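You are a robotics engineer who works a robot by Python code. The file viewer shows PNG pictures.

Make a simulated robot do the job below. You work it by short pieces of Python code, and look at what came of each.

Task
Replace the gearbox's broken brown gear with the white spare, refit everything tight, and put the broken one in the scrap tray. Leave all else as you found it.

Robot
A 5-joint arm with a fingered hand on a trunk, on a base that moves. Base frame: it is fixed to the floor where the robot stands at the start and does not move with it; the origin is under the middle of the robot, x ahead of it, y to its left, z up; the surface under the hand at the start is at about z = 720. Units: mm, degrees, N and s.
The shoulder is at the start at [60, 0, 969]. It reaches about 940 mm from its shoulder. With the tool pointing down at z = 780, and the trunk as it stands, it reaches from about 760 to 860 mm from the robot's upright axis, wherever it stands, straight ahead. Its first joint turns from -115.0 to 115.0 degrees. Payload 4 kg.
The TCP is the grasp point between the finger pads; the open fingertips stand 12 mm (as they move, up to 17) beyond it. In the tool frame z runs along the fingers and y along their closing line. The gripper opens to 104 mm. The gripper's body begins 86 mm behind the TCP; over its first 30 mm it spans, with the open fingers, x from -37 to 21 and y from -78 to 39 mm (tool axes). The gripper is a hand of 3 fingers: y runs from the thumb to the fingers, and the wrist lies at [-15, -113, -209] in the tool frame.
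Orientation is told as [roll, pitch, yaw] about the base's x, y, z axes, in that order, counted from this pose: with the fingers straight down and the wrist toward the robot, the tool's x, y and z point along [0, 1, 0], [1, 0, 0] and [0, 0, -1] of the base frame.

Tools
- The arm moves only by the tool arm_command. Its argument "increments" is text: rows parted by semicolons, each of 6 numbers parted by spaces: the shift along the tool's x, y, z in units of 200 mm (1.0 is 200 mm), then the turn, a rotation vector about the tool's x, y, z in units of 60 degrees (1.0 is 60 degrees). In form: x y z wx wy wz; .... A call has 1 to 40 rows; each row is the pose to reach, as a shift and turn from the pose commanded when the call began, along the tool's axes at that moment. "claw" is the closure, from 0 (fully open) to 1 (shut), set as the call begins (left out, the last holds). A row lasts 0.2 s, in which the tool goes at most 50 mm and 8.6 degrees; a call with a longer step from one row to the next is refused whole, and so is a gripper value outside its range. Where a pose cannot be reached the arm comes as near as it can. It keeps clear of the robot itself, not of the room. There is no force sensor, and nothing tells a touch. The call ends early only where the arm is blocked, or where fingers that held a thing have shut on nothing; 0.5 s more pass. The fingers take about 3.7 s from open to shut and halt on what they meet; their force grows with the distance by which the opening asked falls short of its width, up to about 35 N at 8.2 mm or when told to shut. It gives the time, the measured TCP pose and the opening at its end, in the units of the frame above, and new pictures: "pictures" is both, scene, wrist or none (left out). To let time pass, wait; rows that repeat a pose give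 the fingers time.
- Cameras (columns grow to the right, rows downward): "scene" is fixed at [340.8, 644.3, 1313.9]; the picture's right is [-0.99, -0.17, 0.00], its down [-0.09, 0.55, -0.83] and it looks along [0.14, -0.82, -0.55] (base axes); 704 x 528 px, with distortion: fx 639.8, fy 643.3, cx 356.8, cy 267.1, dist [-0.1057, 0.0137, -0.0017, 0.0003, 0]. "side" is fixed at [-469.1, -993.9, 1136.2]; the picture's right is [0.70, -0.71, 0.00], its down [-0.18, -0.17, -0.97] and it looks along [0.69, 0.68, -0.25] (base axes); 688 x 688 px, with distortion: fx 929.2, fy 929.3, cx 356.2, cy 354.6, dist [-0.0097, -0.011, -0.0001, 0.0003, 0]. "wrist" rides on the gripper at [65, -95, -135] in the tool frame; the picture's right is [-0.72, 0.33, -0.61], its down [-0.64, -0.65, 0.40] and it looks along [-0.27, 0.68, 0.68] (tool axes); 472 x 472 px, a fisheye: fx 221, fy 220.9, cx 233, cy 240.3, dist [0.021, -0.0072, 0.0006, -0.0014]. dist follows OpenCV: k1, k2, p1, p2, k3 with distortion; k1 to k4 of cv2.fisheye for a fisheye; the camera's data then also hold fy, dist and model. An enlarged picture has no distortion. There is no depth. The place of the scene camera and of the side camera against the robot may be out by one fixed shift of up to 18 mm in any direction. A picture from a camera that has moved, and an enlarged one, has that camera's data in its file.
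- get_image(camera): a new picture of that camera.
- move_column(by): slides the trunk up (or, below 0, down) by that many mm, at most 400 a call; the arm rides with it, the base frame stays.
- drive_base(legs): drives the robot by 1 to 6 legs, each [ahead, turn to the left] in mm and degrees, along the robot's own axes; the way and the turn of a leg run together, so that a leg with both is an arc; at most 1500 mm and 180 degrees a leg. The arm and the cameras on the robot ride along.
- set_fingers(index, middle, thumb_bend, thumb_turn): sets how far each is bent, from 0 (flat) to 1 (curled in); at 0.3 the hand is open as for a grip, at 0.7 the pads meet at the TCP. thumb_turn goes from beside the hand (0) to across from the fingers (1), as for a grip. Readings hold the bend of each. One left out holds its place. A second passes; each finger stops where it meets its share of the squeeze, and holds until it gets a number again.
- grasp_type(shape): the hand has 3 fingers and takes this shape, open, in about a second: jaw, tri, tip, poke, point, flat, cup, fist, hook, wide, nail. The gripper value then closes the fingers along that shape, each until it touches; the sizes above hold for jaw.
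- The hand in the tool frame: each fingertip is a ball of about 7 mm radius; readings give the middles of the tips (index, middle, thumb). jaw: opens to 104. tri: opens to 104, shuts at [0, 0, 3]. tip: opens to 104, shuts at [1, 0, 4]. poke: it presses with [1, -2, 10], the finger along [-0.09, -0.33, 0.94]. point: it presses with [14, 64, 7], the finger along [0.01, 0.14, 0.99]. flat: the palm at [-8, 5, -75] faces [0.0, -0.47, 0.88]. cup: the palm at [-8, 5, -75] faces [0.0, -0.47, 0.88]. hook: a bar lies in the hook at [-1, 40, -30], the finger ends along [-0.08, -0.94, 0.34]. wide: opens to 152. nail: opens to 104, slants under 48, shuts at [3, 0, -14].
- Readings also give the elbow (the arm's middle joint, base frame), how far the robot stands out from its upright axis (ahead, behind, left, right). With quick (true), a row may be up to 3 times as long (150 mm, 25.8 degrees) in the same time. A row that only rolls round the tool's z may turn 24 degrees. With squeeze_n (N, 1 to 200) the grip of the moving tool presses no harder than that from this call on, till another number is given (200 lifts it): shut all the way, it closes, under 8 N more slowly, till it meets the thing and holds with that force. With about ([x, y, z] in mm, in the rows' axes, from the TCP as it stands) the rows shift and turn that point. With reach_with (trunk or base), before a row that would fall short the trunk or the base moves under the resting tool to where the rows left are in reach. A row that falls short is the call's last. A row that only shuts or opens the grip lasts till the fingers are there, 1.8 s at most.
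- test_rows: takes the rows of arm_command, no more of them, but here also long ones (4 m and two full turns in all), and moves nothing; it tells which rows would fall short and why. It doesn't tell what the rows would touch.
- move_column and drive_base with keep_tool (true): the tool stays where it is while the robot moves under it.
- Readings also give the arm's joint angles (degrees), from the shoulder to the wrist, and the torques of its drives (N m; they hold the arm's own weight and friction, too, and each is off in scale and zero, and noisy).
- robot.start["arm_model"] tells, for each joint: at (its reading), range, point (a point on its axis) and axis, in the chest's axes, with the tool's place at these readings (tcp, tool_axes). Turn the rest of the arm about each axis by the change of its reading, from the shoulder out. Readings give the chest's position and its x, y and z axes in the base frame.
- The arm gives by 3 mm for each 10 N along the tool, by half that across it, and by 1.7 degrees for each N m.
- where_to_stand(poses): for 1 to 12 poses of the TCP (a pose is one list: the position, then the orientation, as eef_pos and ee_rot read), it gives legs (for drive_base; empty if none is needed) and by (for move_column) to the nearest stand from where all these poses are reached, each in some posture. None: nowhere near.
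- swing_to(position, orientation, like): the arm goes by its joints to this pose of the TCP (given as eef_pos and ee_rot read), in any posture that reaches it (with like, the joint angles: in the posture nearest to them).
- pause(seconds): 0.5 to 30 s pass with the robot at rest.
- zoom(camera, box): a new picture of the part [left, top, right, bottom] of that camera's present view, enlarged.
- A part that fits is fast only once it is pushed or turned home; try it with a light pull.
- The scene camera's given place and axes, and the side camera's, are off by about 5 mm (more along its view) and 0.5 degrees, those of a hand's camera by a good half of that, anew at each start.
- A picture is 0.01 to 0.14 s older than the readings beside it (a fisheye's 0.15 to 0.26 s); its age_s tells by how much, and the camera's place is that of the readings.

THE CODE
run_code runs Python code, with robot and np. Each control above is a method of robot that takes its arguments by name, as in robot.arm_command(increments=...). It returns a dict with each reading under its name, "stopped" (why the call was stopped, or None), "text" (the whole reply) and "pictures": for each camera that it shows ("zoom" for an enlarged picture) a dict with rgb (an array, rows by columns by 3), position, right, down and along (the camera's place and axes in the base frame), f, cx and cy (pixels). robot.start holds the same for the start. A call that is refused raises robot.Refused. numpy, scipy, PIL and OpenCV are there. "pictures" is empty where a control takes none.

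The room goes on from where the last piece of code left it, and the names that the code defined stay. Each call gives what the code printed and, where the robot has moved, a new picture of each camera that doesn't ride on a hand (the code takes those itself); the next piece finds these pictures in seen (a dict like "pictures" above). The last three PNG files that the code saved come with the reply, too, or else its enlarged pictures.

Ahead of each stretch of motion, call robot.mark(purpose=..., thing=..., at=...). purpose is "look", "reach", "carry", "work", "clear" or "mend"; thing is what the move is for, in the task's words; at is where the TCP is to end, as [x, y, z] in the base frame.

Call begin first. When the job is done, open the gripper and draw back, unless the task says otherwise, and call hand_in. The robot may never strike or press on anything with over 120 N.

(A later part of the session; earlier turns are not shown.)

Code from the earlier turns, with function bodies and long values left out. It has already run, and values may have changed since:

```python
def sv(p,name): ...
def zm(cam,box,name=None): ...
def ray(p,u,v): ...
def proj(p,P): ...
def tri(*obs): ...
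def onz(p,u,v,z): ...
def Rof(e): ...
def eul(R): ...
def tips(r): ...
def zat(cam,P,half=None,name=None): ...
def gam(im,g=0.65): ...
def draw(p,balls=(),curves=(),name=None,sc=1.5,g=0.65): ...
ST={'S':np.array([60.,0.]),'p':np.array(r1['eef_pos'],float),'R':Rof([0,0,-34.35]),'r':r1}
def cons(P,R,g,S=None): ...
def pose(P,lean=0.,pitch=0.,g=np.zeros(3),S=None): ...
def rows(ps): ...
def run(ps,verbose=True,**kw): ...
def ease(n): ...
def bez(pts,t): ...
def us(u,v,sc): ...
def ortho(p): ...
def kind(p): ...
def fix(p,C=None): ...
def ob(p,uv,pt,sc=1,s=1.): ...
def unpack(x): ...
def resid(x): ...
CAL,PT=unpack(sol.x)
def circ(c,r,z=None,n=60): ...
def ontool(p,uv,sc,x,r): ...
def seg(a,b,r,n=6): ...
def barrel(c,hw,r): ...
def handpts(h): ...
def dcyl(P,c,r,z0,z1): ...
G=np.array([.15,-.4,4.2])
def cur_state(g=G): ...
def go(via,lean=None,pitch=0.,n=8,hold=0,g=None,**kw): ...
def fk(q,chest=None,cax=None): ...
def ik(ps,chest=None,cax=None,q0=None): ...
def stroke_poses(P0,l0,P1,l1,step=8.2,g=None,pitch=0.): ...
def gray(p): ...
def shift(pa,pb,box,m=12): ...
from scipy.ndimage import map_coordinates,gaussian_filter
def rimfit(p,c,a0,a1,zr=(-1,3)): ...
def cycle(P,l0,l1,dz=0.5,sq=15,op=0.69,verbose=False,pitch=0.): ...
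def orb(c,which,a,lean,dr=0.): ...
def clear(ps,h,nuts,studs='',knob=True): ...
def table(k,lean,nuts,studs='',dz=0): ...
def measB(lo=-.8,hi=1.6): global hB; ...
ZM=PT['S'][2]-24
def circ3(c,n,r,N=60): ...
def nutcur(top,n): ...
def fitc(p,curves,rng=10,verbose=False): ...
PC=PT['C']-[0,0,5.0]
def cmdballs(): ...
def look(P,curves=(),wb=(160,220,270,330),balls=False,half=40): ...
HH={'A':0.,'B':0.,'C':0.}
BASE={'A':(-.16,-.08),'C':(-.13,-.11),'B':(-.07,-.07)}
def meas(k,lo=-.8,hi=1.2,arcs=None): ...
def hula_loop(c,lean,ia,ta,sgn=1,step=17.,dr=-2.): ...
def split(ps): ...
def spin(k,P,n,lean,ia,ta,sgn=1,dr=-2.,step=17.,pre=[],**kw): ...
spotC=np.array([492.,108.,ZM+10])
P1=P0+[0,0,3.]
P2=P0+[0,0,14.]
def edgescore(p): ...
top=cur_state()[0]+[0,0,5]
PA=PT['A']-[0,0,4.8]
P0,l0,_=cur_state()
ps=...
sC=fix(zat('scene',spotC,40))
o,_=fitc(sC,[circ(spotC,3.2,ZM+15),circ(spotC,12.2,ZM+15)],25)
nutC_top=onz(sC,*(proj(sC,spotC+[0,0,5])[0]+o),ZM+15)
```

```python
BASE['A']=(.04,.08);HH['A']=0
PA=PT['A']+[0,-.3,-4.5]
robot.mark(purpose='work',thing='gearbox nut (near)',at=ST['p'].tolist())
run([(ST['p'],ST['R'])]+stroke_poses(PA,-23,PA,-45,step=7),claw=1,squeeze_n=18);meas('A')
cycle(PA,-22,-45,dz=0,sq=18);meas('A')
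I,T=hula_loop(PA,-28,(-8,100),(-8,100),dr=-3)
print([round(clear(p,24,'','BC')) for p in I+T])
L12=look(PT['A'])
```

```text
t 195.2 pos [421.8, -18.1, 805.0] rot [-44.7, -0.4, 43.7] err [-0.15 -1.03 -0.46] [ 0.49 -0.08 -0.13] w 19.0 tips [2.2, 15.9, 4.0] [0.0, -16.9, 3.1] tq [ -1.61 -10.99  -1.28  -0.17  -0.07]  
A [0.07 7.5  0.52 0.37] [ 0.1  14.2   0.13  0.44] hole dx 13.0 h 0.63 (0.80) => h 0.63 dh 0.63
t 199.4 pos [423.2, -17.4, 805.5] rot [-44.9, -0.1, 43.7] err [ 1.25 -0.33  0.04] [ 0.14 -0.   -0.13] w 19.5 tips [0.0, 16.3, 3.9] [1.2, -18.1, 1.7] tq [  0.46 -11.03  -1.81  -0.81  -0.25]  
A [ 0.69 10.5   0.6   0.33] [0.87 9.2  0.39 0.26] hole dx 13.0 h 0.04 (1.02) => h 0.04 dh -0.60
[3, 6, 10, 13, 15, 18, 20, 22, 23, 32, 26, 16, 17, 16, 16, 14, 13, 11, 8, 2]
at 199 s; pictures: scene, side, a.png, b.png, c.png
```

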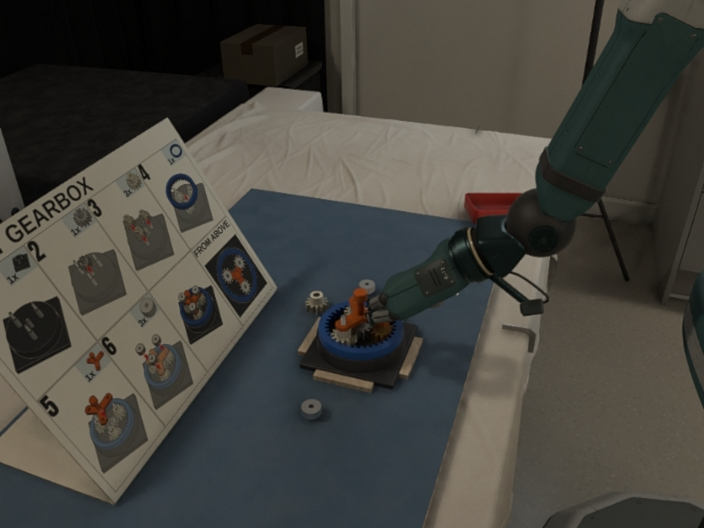

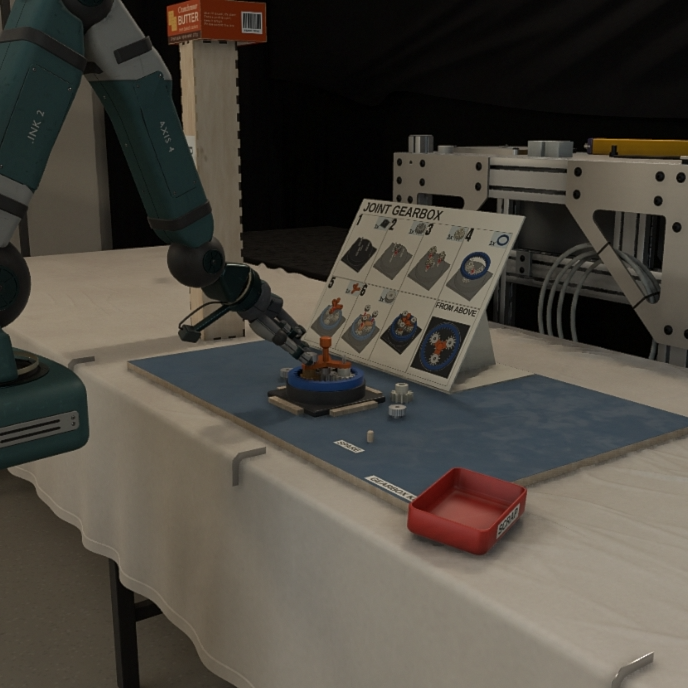

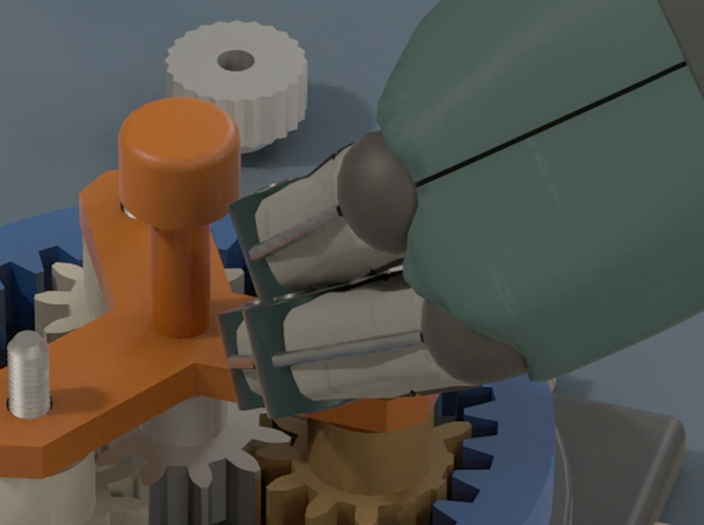

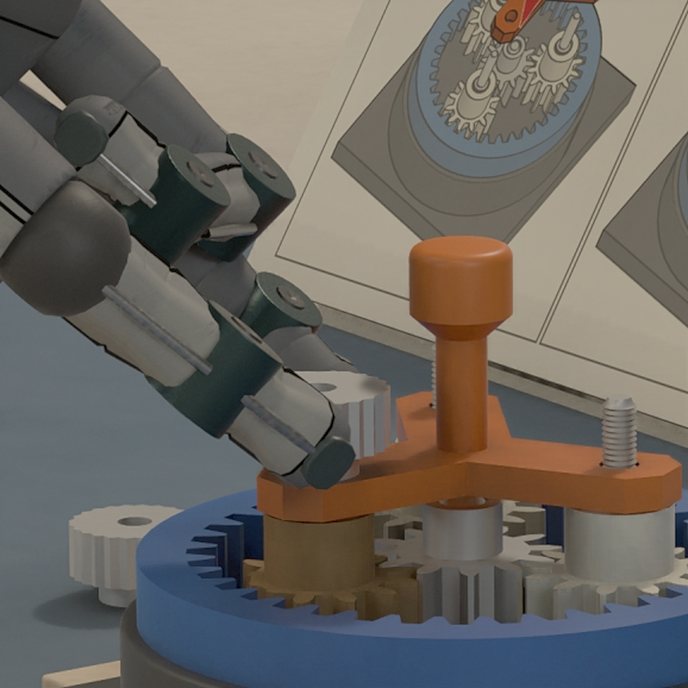

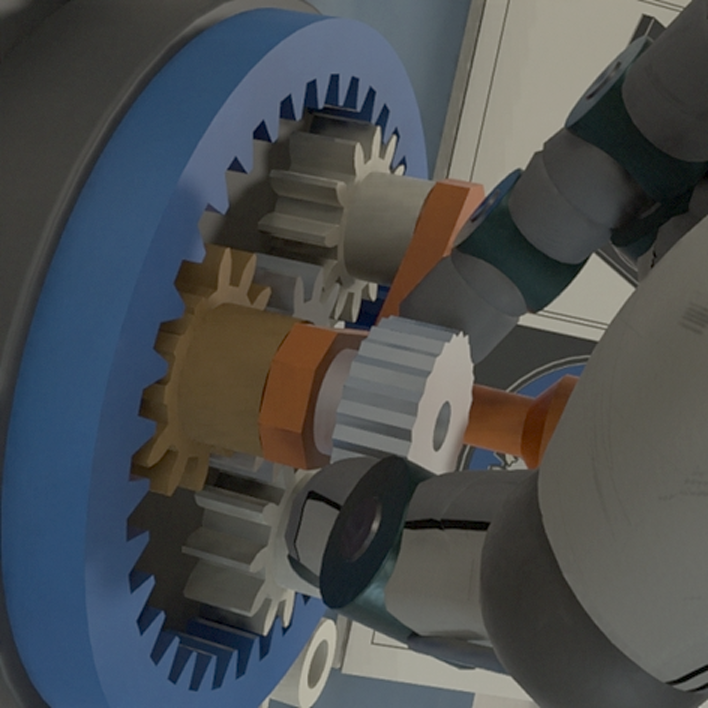

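```python
HH['A']=.07
spin('A',PA,1,-26,(-2,100),(0,100),dr=-3,pre=[(ST['p'],ST['R'])]+stroke_poses(PA,-45,PA,-29),claw=.69)
L12=look(PT['A'])
```

```text
t 205.3 pos [426.8, -18.5, 806.8] rot [-25.8, -0.1, 29.0] err [ 0.1  -0.03  0.49] [ 0.22  0.01 -0.23] w 33.8 tips [0.4, 23.0, 4.7] [-0.3, -24.7, 2.7] tq [  0.51 -11.62  -3.52  -0.61  -0.21]  
A [0.51 4.4  0.24 0.06] [ 0.56 14.    0.25  0.06] hole dx 1.6 h 0.63 (1.39) => h 0.47 dh 0.40
at 205 s; pictures: scene, side, a.png, b.png, c.png
```

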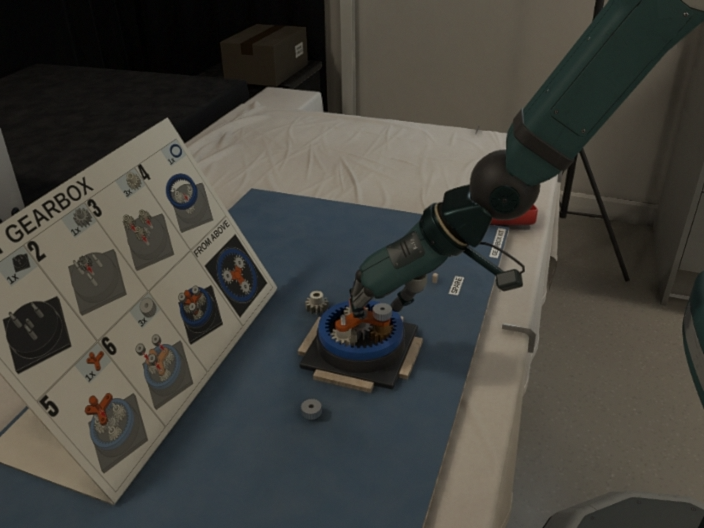

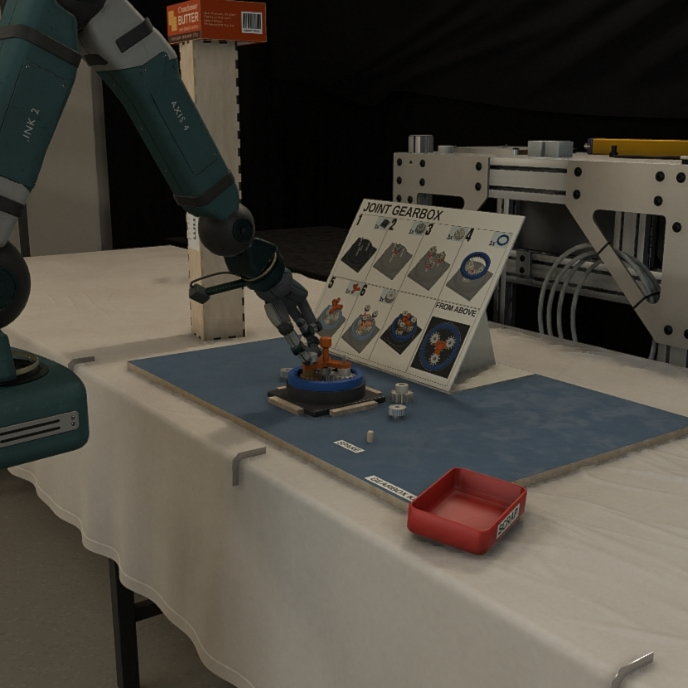

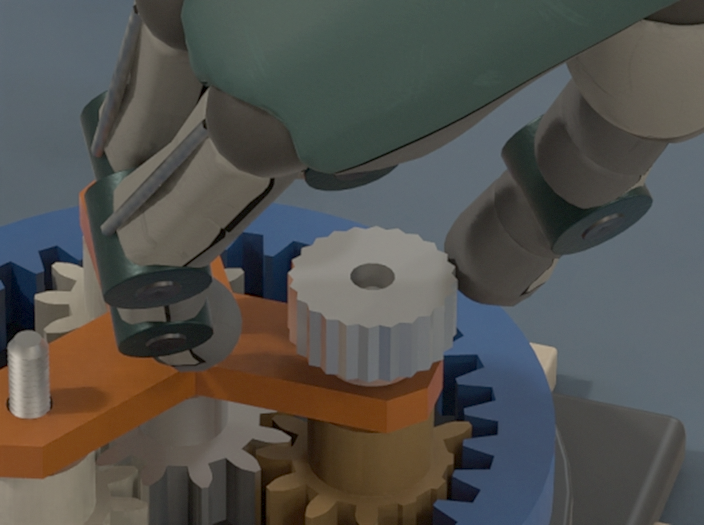

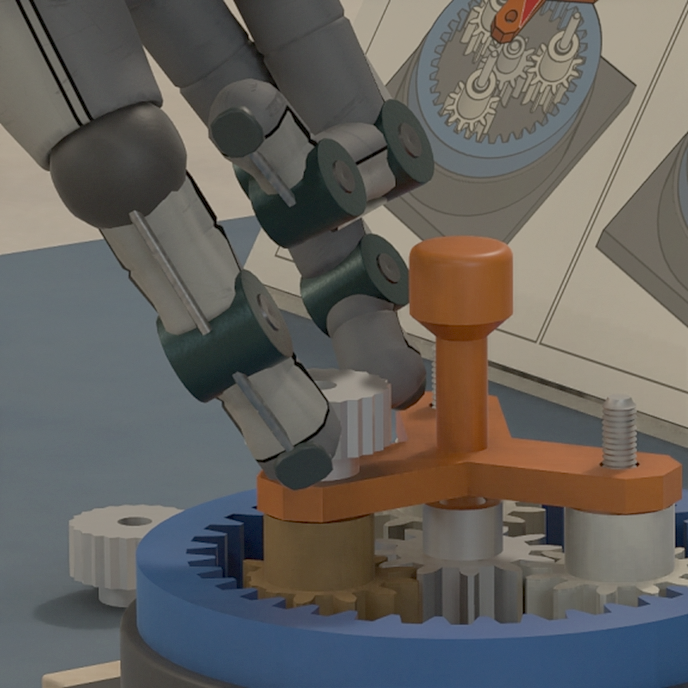

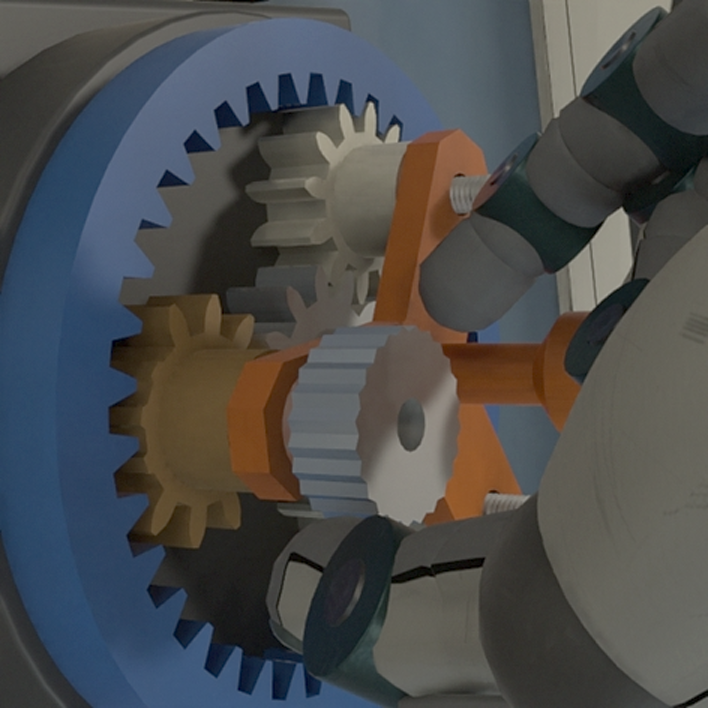

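```python
rate=.42
while True:
    rem=3.03-HH['A']
    if rem>2*rate+.1: rate=spin('A',PA,2,-26,(-2,100),(0,100),dr=-3,step=17.5)/2
    elif rem>rate+.02: rate=spin('A',PA,1,-26,(-2,100),(0,100),dr=-3,step=17.5)
    else: break
    if not .2<rate<.6: raise RuntimeError('rate')
print('rem',rem,'rate',rate)
if rem>.08:
    amax=float(np.clip(20+80*rem/rate,30,100))
    spin('A',PA,1,-26,(-2,amax),(0,amax),dr=-3,step=17.5)
L12=look(PT['A'])
```

```text
t 213.3 pos [426.9, -18.5, 807.3] rot [-25.9, 0.2, 29.3] err [ 0.2  -0.03  0.29] [-0.01  0.22  0.07] w 33.8 tips [0.4, 23.0, 4.7] [0.2, -23.9, 1.8] tq [  0.31 -12.19  -3.73  -0.55  -0.23]  
A [ 1.46 13.3   0.24  0.07] [1.5  8.4  0.27 0.06] hole dx 1.8 h 1.58 (1.47) => h 1.42 dh 0.94
t 221.4 pos [426.5, -18.7, 806.9] rot [-25.8, 0.3, 29.2] err [-0.2  -0.23 -1.06] [ 0.03  0.36 -0.03] w 32.3 tips [0.4, 23.0, 4.7] [-1.3, -23.7, 3.3] tq [  0.7  -11.19  -3.68  -0.59  -0.2 ]  
A [2.41 6.6  0.24 0.08] [2.45 1.6  0.25 0.06] hole dx 2.0 h 2.52 (1.48) => h 2.37 dh 0.95
t 225.7 pos [427.4, -17.4, 808.5] rot [-25.8, 0.2, 29.3] err [ 0.7   1.07 -0.11] [0.08 0.27 0.07] w 33.9 tips [0.4, 23.0, 4.7] [-1.3, -23.7, 3.3] tq [  0.47 -12.32  -3.26  -0.72  -0.18]  
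A [ 2.88 12.9   0.25  0.08] [2.92 8.5  0.27 0.06] hole dx 2.0 h 3.00 (1.48) => h 2.84 dh 0.47
rem 0.18999999999999995 rate 0.4700000000000002
t 228.9 pos [426.5, -19.7, 809.6] rot [-25.8, 0.2, 29.2] err [-0.2  -1.23  0.52] [ 0.08  0.27 -0.03] w 33.4 tips [0.4, 23.0, 4.7] [-1.3, -23.7, 3.3] tq [  0.47 -11.92  -3.28  -0.65  -0.14]  
A [3.03 5.3  0.23 0.09] [3.08 0.5  0.27 0.07] hole dx 2.0 h 3.12 (1.47) => h 3.00 dh 0.16
at 229 s; pictures: scene, side, a.png, b.png, c.png
```

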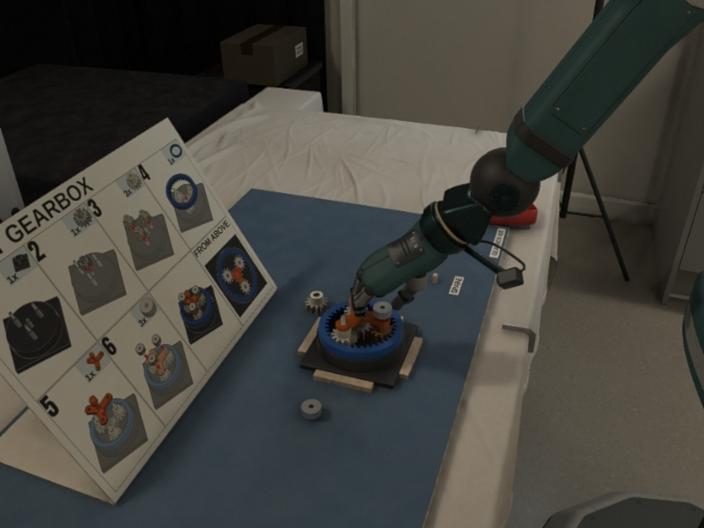

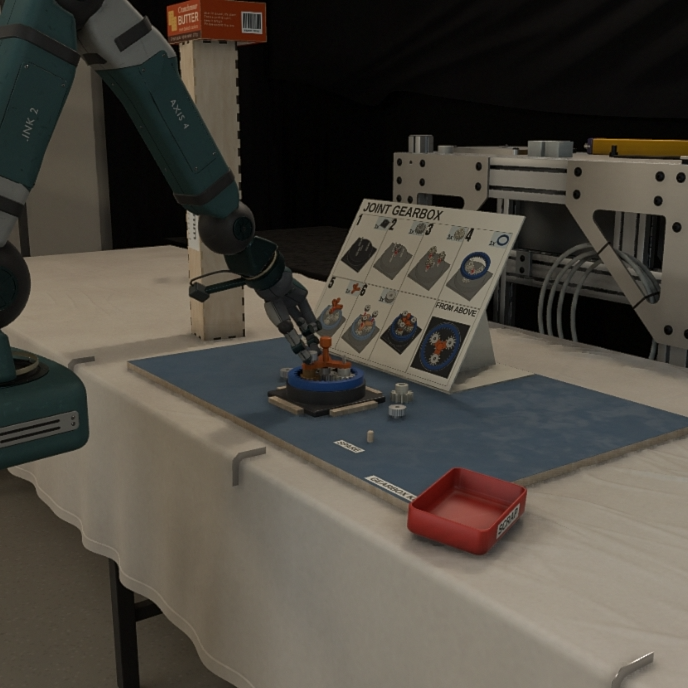

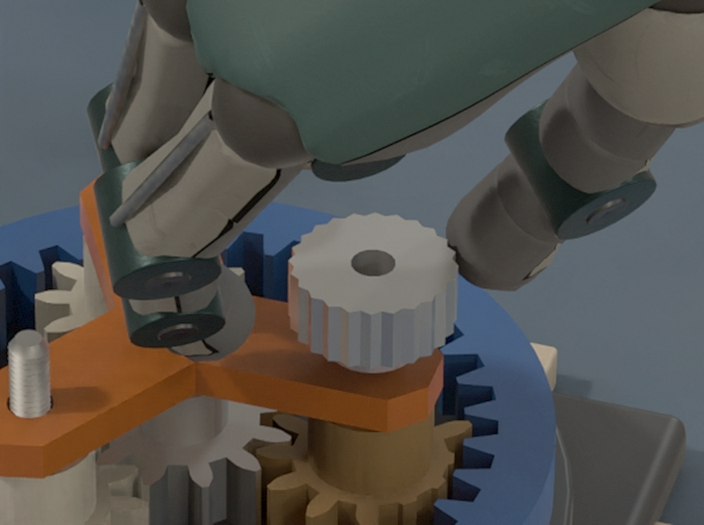

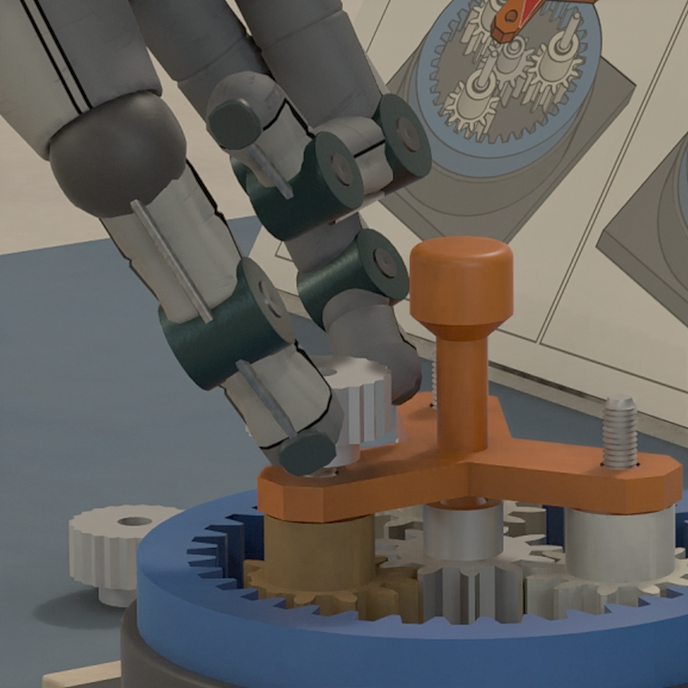

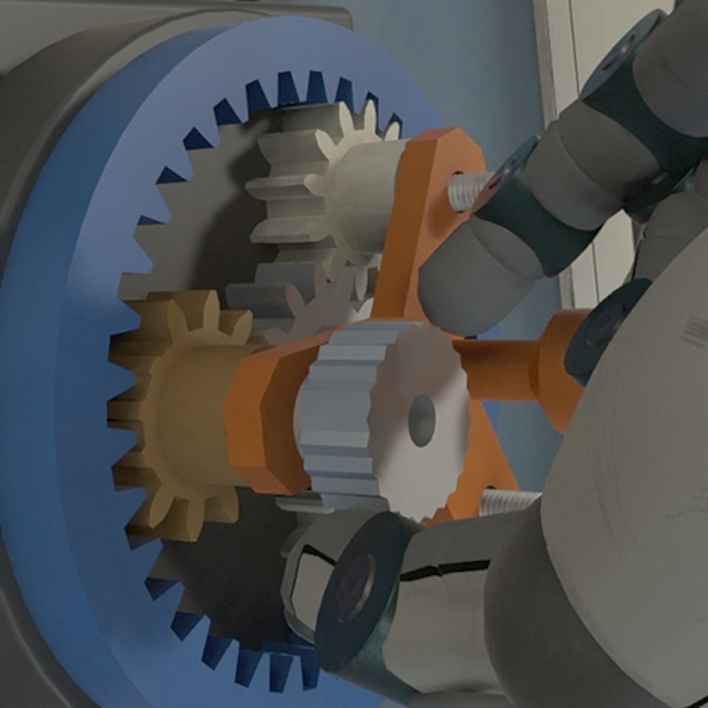

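```python
P=PA+[0,0,3.]
run(split([pose(P,-21,0,G)]))
run([(ST['p'],ST['R'])]+stroke_poses(P,-21,P+[0,0,1.8],-44,step=8),claw=1,squeeze_n=15)
d1=fix(zat('side',PT['A'],40));sh=shift(L12[1],d1,(362,356,396,428),14);print(sh)
if sh[2]>.6 and abs(sh[1])<2 and abs(sh[0])<3:
    cycle(P,-21,-44,dz=1.8)
L13=look(PT['A'])
```

```text
t 229.6 pos [423.6, -18.2, 809.0] rot [-21.0, 0.1, 23.9] err [ 0.14 -0.2  -0.36] [-0.04  0.09 -0.11] w 33.7 tips [0.4, 23.0, 4.7] [-0.5, -25.1, 2.6] tq [  0.   -10.93  -3.98  -0.7   -0.14]  
t 232.0 pos [422.2, -17.0, 809.7] rot [-43.8, 0.2, 43.3] err [ 0.19  0.09 -0.61] [0.01 0.28 0.04] w 21.4 tips [0.7, 15.8, 3.4] [0.8, -18.6, 1.9] tq [ -1.14 -10.98  -2.8   -0.96  -0.14]  
[-3.23 -0.13  0.88]
at 232 s; pictures: scene, side, a.png, b.png, c.png
```

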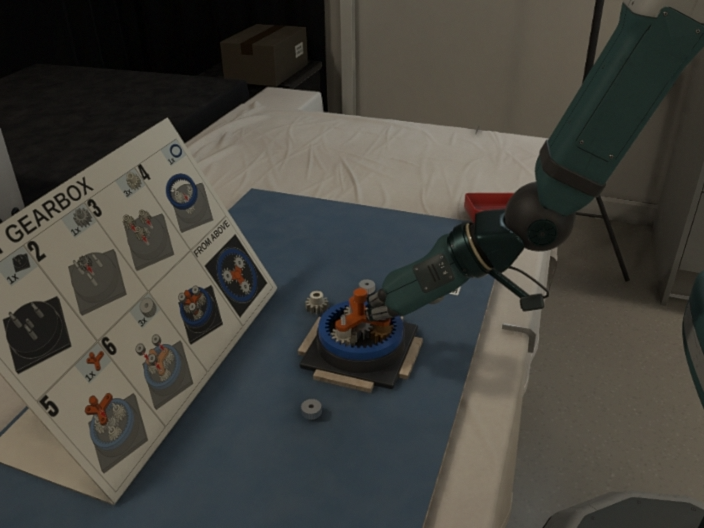

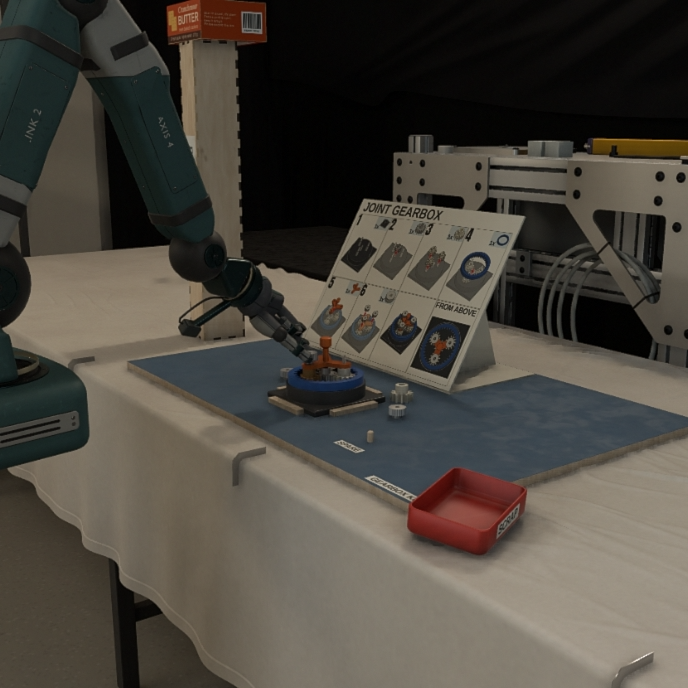

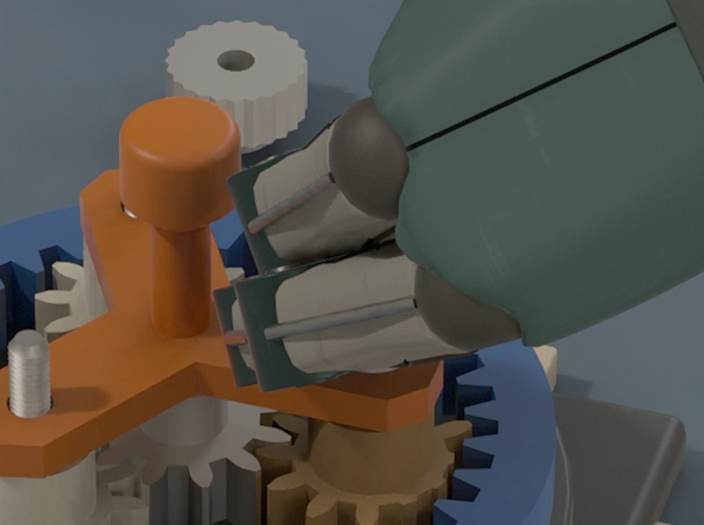

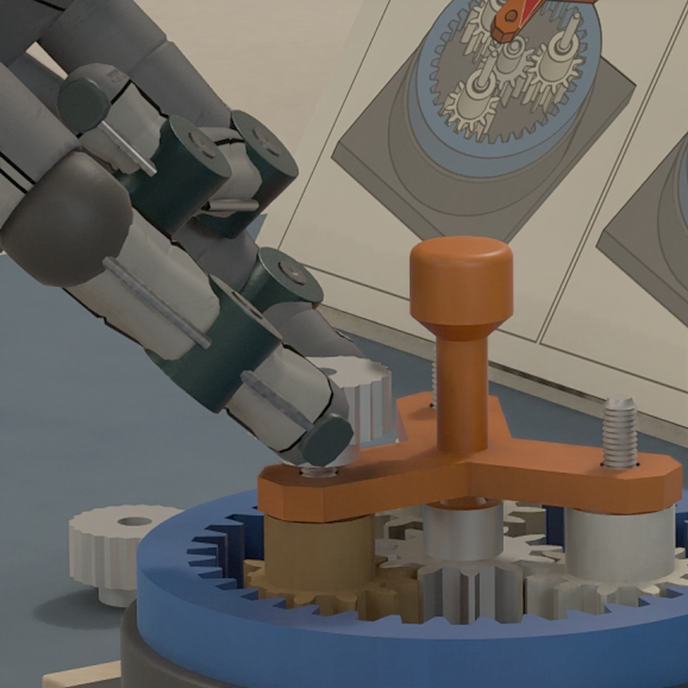

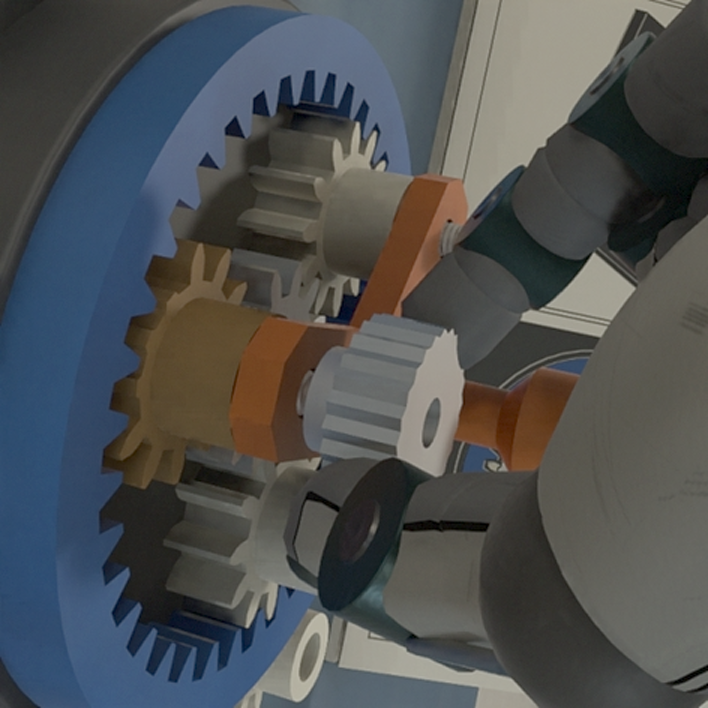

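```python
cycle(P,-20,-45,dz=2.)
L13=look(PT['A'])
```

```text
t 236.2 pos [423.1, -17.6, 810.1] rot [-44.8, -0.2, 43.6] err [ 1.15 -0.53 -0.36] [ 0.28 -0.01 -0.23] w 19.9 tips [1.4, 15.7, 4.2] [0.6, -18.0, 3.1] tq [ -0.34 -12.26  -3.67  -1.43  -0.17]
at 236 s; pictures: scene, side, a.png, b.png, c.png
```

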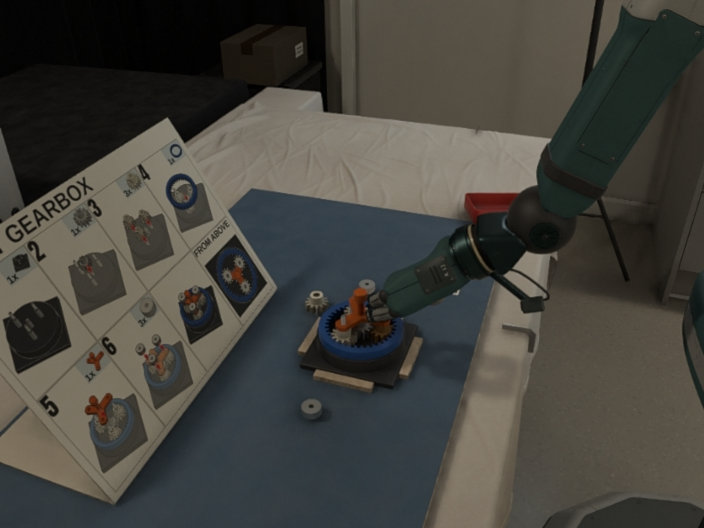

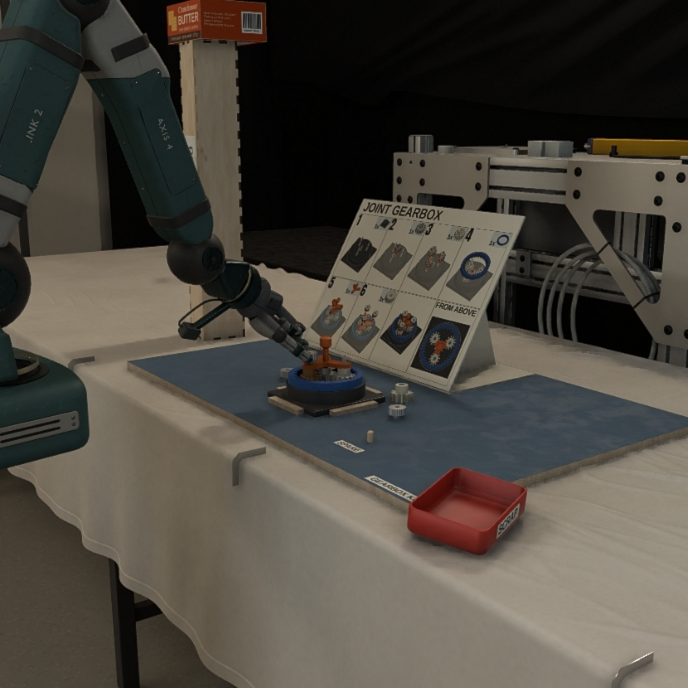

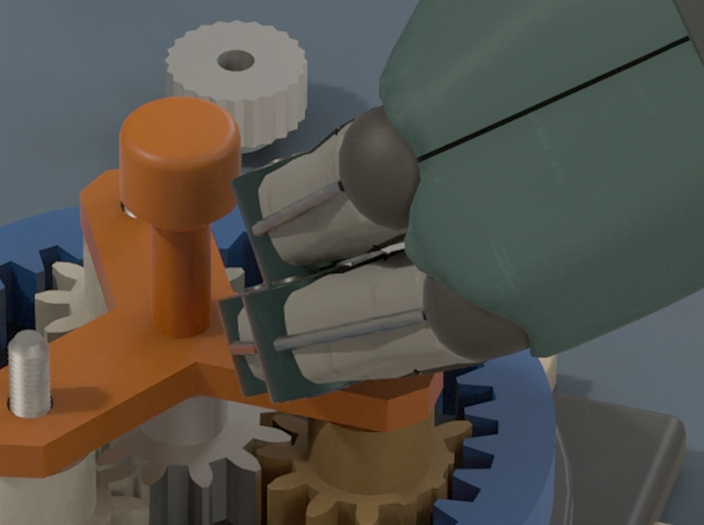

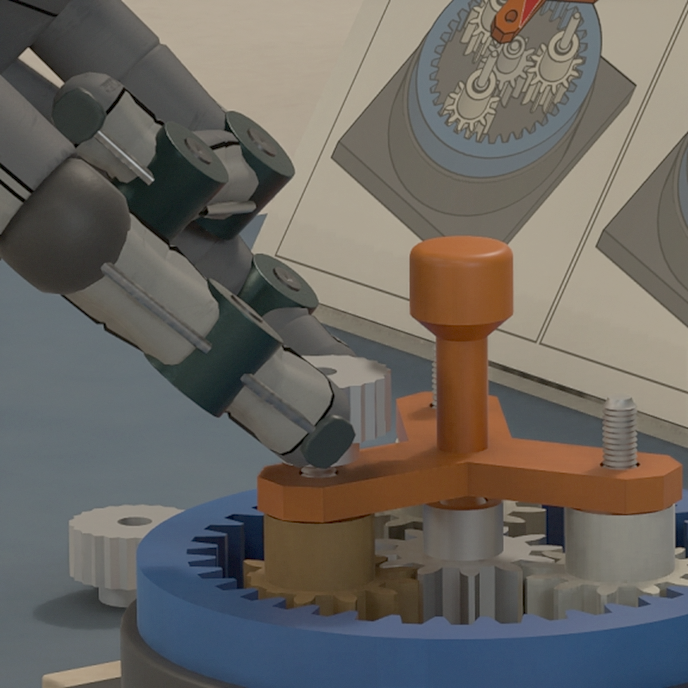

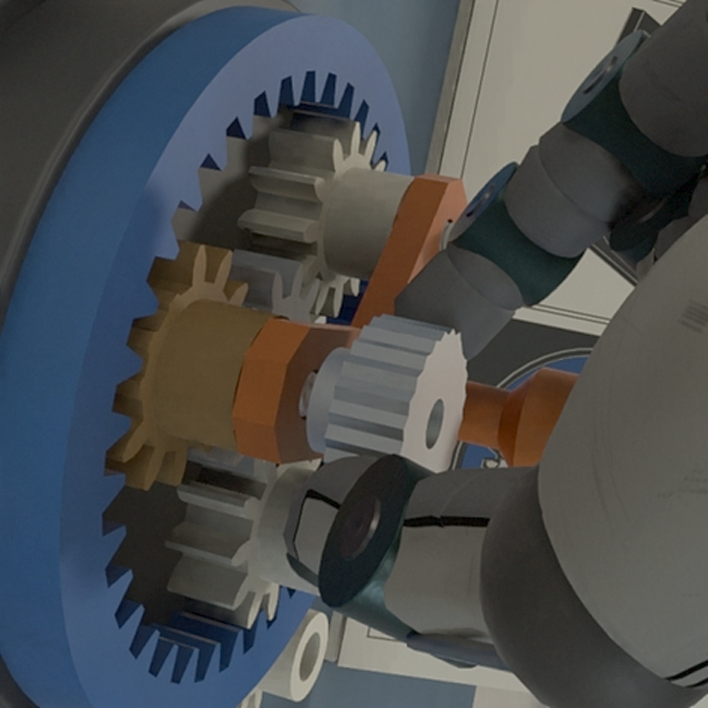

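```python
Pc,lc,_=cur_state()
run([(ST['p'],ST['R'])]+stroke_poses(Pc,lc,P,-20),claw=.69);meas('A')
run([(ST['p'],ST['R'])]+stroke_poses(P,-20,P+[0,0,2.],-45),claw=1,squeeze_n=15)
L13=look(PT['A'])
```

```text
t 238.3 pos [423.9, -17.1, 808.7] rot [-19.6, 0.1, 22.3] err [ 0.39  0.96 -0.69] [ 0.33  0.25 -0.57] w 31.7 tips [-0.2, 23.2, 3.5] [-0.3, -24.2, 3.3] tq [  0.3  -11.61  -3.5   -0.65  -0.21]  
A [3.1  6.8  0.24 0.08] [3.16 2.   0.24 0.08] hole dx 2.0 h 3.22 (1.53) => h 3.07 dh 0.07
t 240.4 pos [422.7, -16.6, 809.7] rot [-44.7, -0.1, 43.7] err [ 0.75  0.47 -0.76] [ 0.29  0.14 -0.13] w 20.0 tips [-0.5, 16.0, 5.0] [-0.4, -17.9, 2.5] tq [  0.   -13.43  -3.82  -1.6   -0.29]
at 240 s; pictures: scene, side, a.png, b.png, c.png
```

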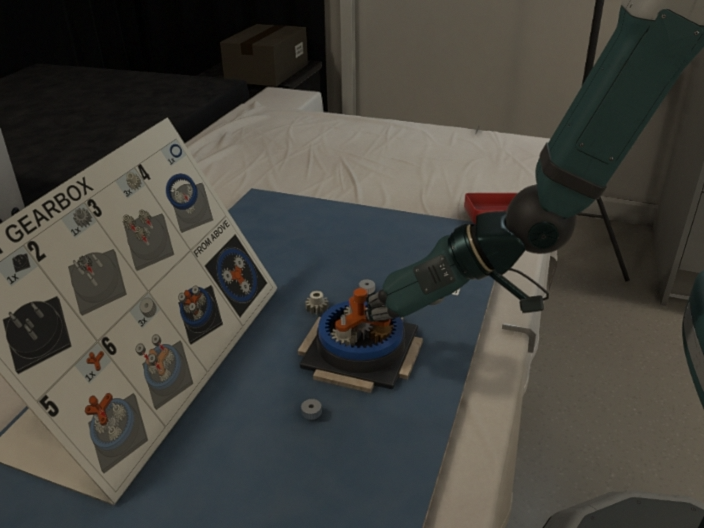

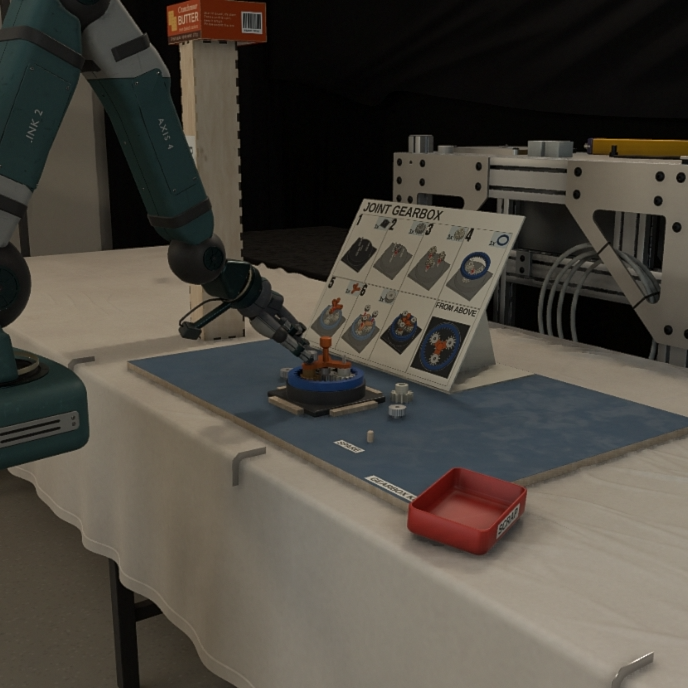

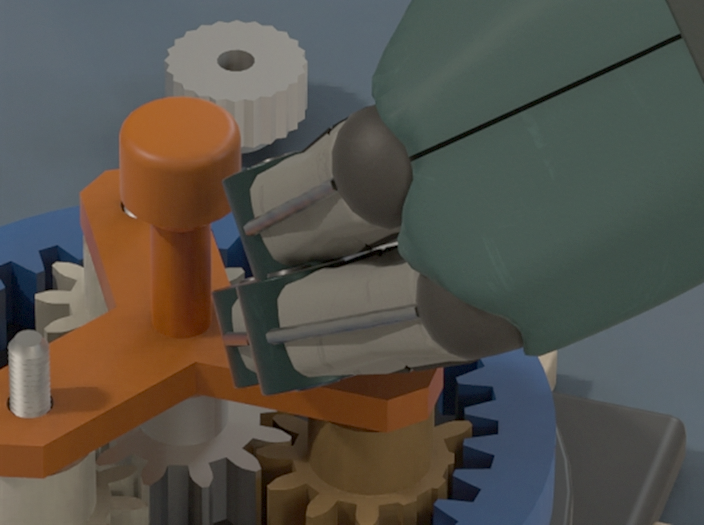

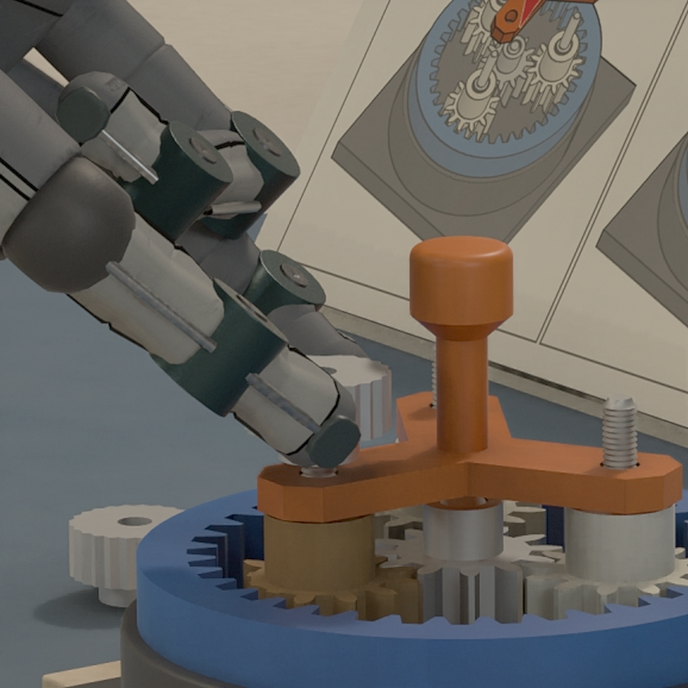

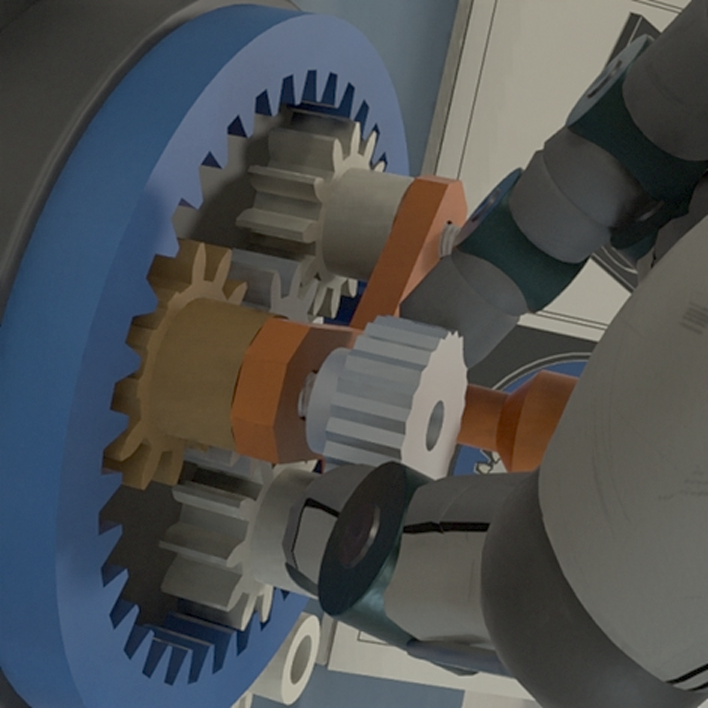

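```python
ref=L13[1]
for i in range(3):
    Pc,lc,_=cur_state()
    run([(ST['p'],ST['R'])]+stroke_poses(Pc,lc,P,-20),claw=.69);meas('A')
    run([(ST['p'],ST['R'])]+stroke_poses(P,-20,P+[0,0,2.],-45),claw=1,squeeze_n=15)
    d1=fix(zat('side',PT['A'],40));sh=shift(ref,d1,(372,350,400,376),14);print(sh)
    if sh[2]<.7 or abs(sh[1])>2.5 or abs(sh[0])>3: break
L13=look(PT['A'])
```

```text
t 242.7 pos [422.9, -16.1, 810.1] rot [-19.8, 0.0, 22.7] err [-0.61  1.96  0.71] [ 0.18  0.08 -0.17] w 33.0 tips [0.2, 22.4, 4.2] [0.4, -23.9, 2.7] tq [  0.72 -11.69  -3.89  -0.75  -0.18]  
A [3.17 1.3  0.24 0.09] [ 3.24 11.9   0.25  0.07] hole dx 2.1 h 3.26 (1.52) => h 3.15 dh 0.08
t 244.7 pos [420.7, -14.8, 810.3] rot [-44.8, 0.0, 43.8] err [-1.25  2.27 -0.16] [ 0.14  0.14 -0.03] w 19.8 tips [1.2, 16.3, 4.4] [0.1, -18.2, 3.4] tq [  0.25 -11.27  -3.43  -1.07  -0.32]  
[-1.31 11.77  0.57]
at 245 s; pictures: scene, side, a.png, b.png, c.png
```

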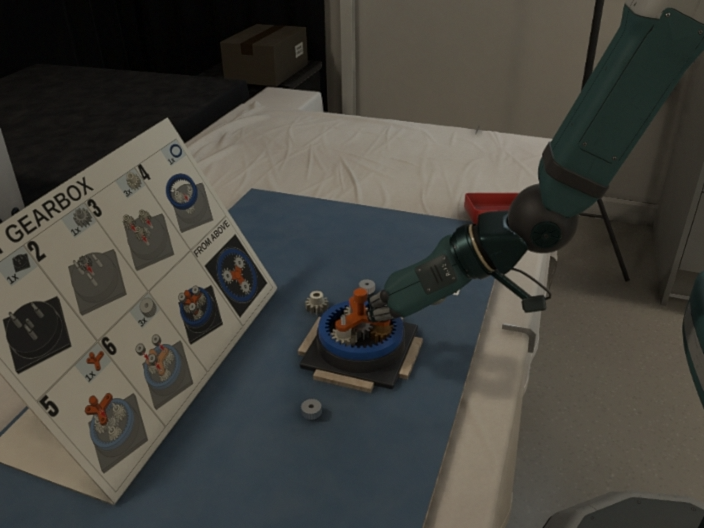

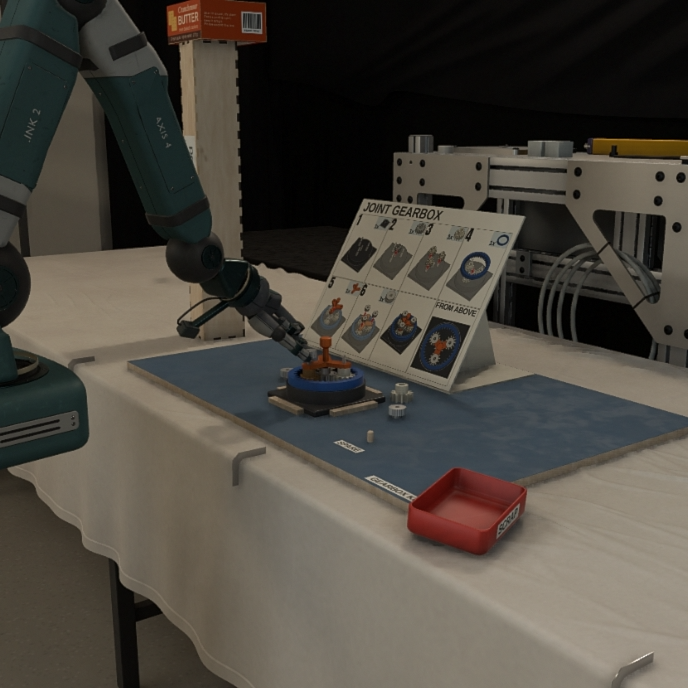

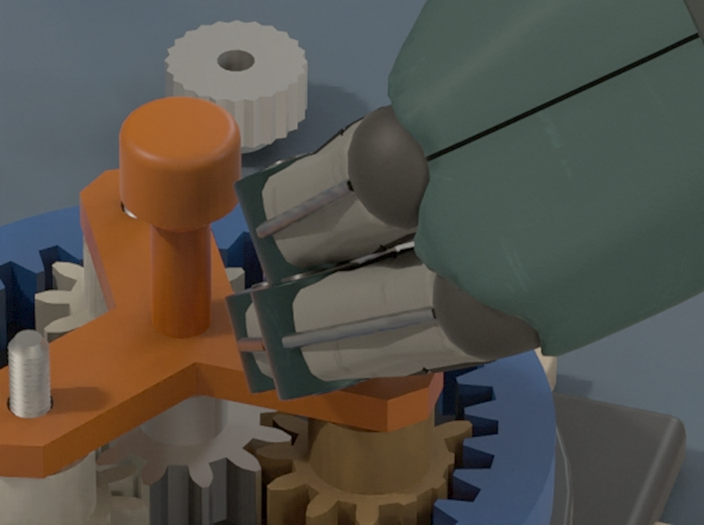

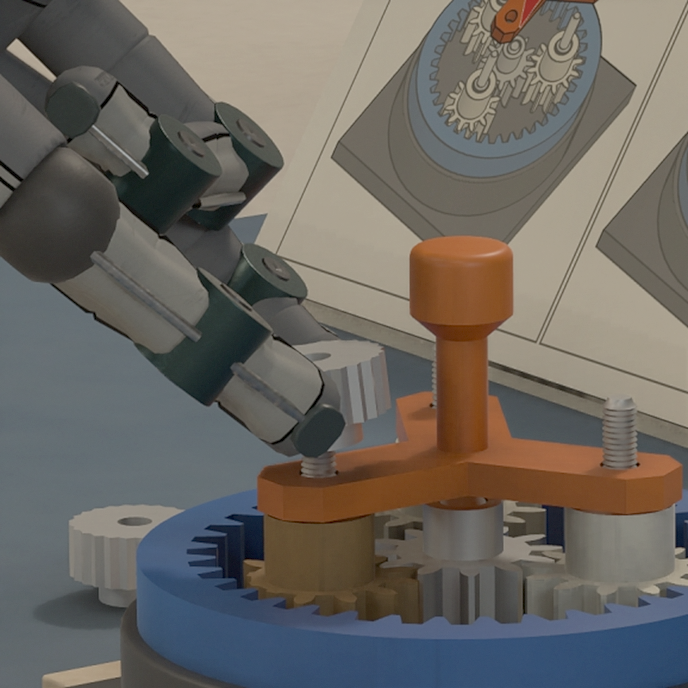

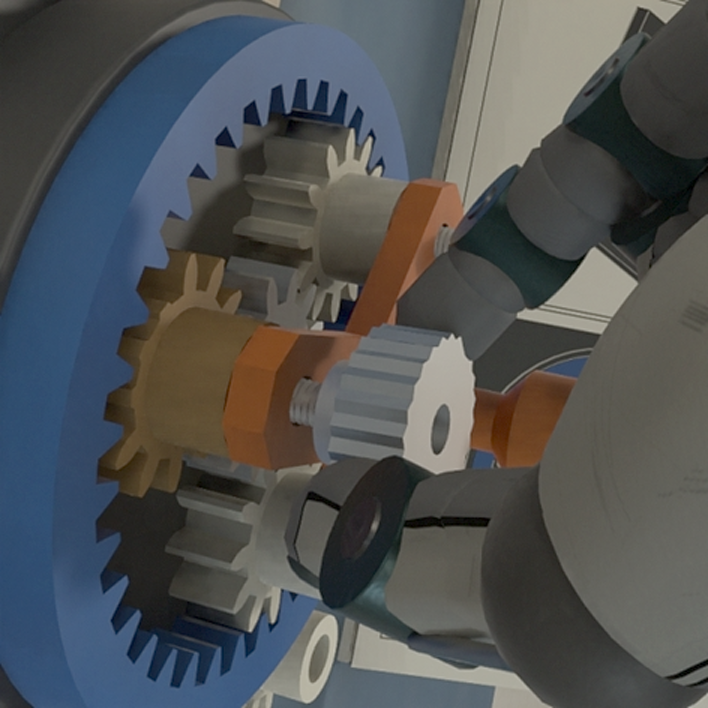

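```python
spotA=np.array([412.,122.,ZM+10])
robot.mark(purpose='carry',thing='gearbox nut (near)',at=(spotA+[0,0,4]).tolist())
P0,l0,_=cur_state()
P1=P0+[0,0,3.];P2=P0+[0,0,14.]
ps=stroke_poses(P0,l0,P1,-23)+[pose(P0+[0,0,8.],-23,0,G),pose(P2,-23,0,G)]
ps+=[pose(bez([P2,P2+[-6,10,20],spotA+[0,5,95],spotA+[0,0,5]],t),-23,0,G) for t in np.sin(np.arange(1,11)/10*np.pi/2)]
run(split(ps))
L14=look(spotA,nutcur(cur_state()[0]+[0,0,5],np.array([0,0,1.])))
```

```text
t 248.3 pos [411.8, 124.8, 750.4] rot [-22.6, 0.0, 43.2] err [0.54 1.43 0.44] [ 0.29  0.27 -0.07] w 19.7 tips [1.2, 16.3, 4.4] [1.1, -17.3, 3.4] tq [  0.29 -12.87  -2.51  -0.68  -0.15]
at 248 s; pictures: scene, side, a.png, b.png, c.png
```

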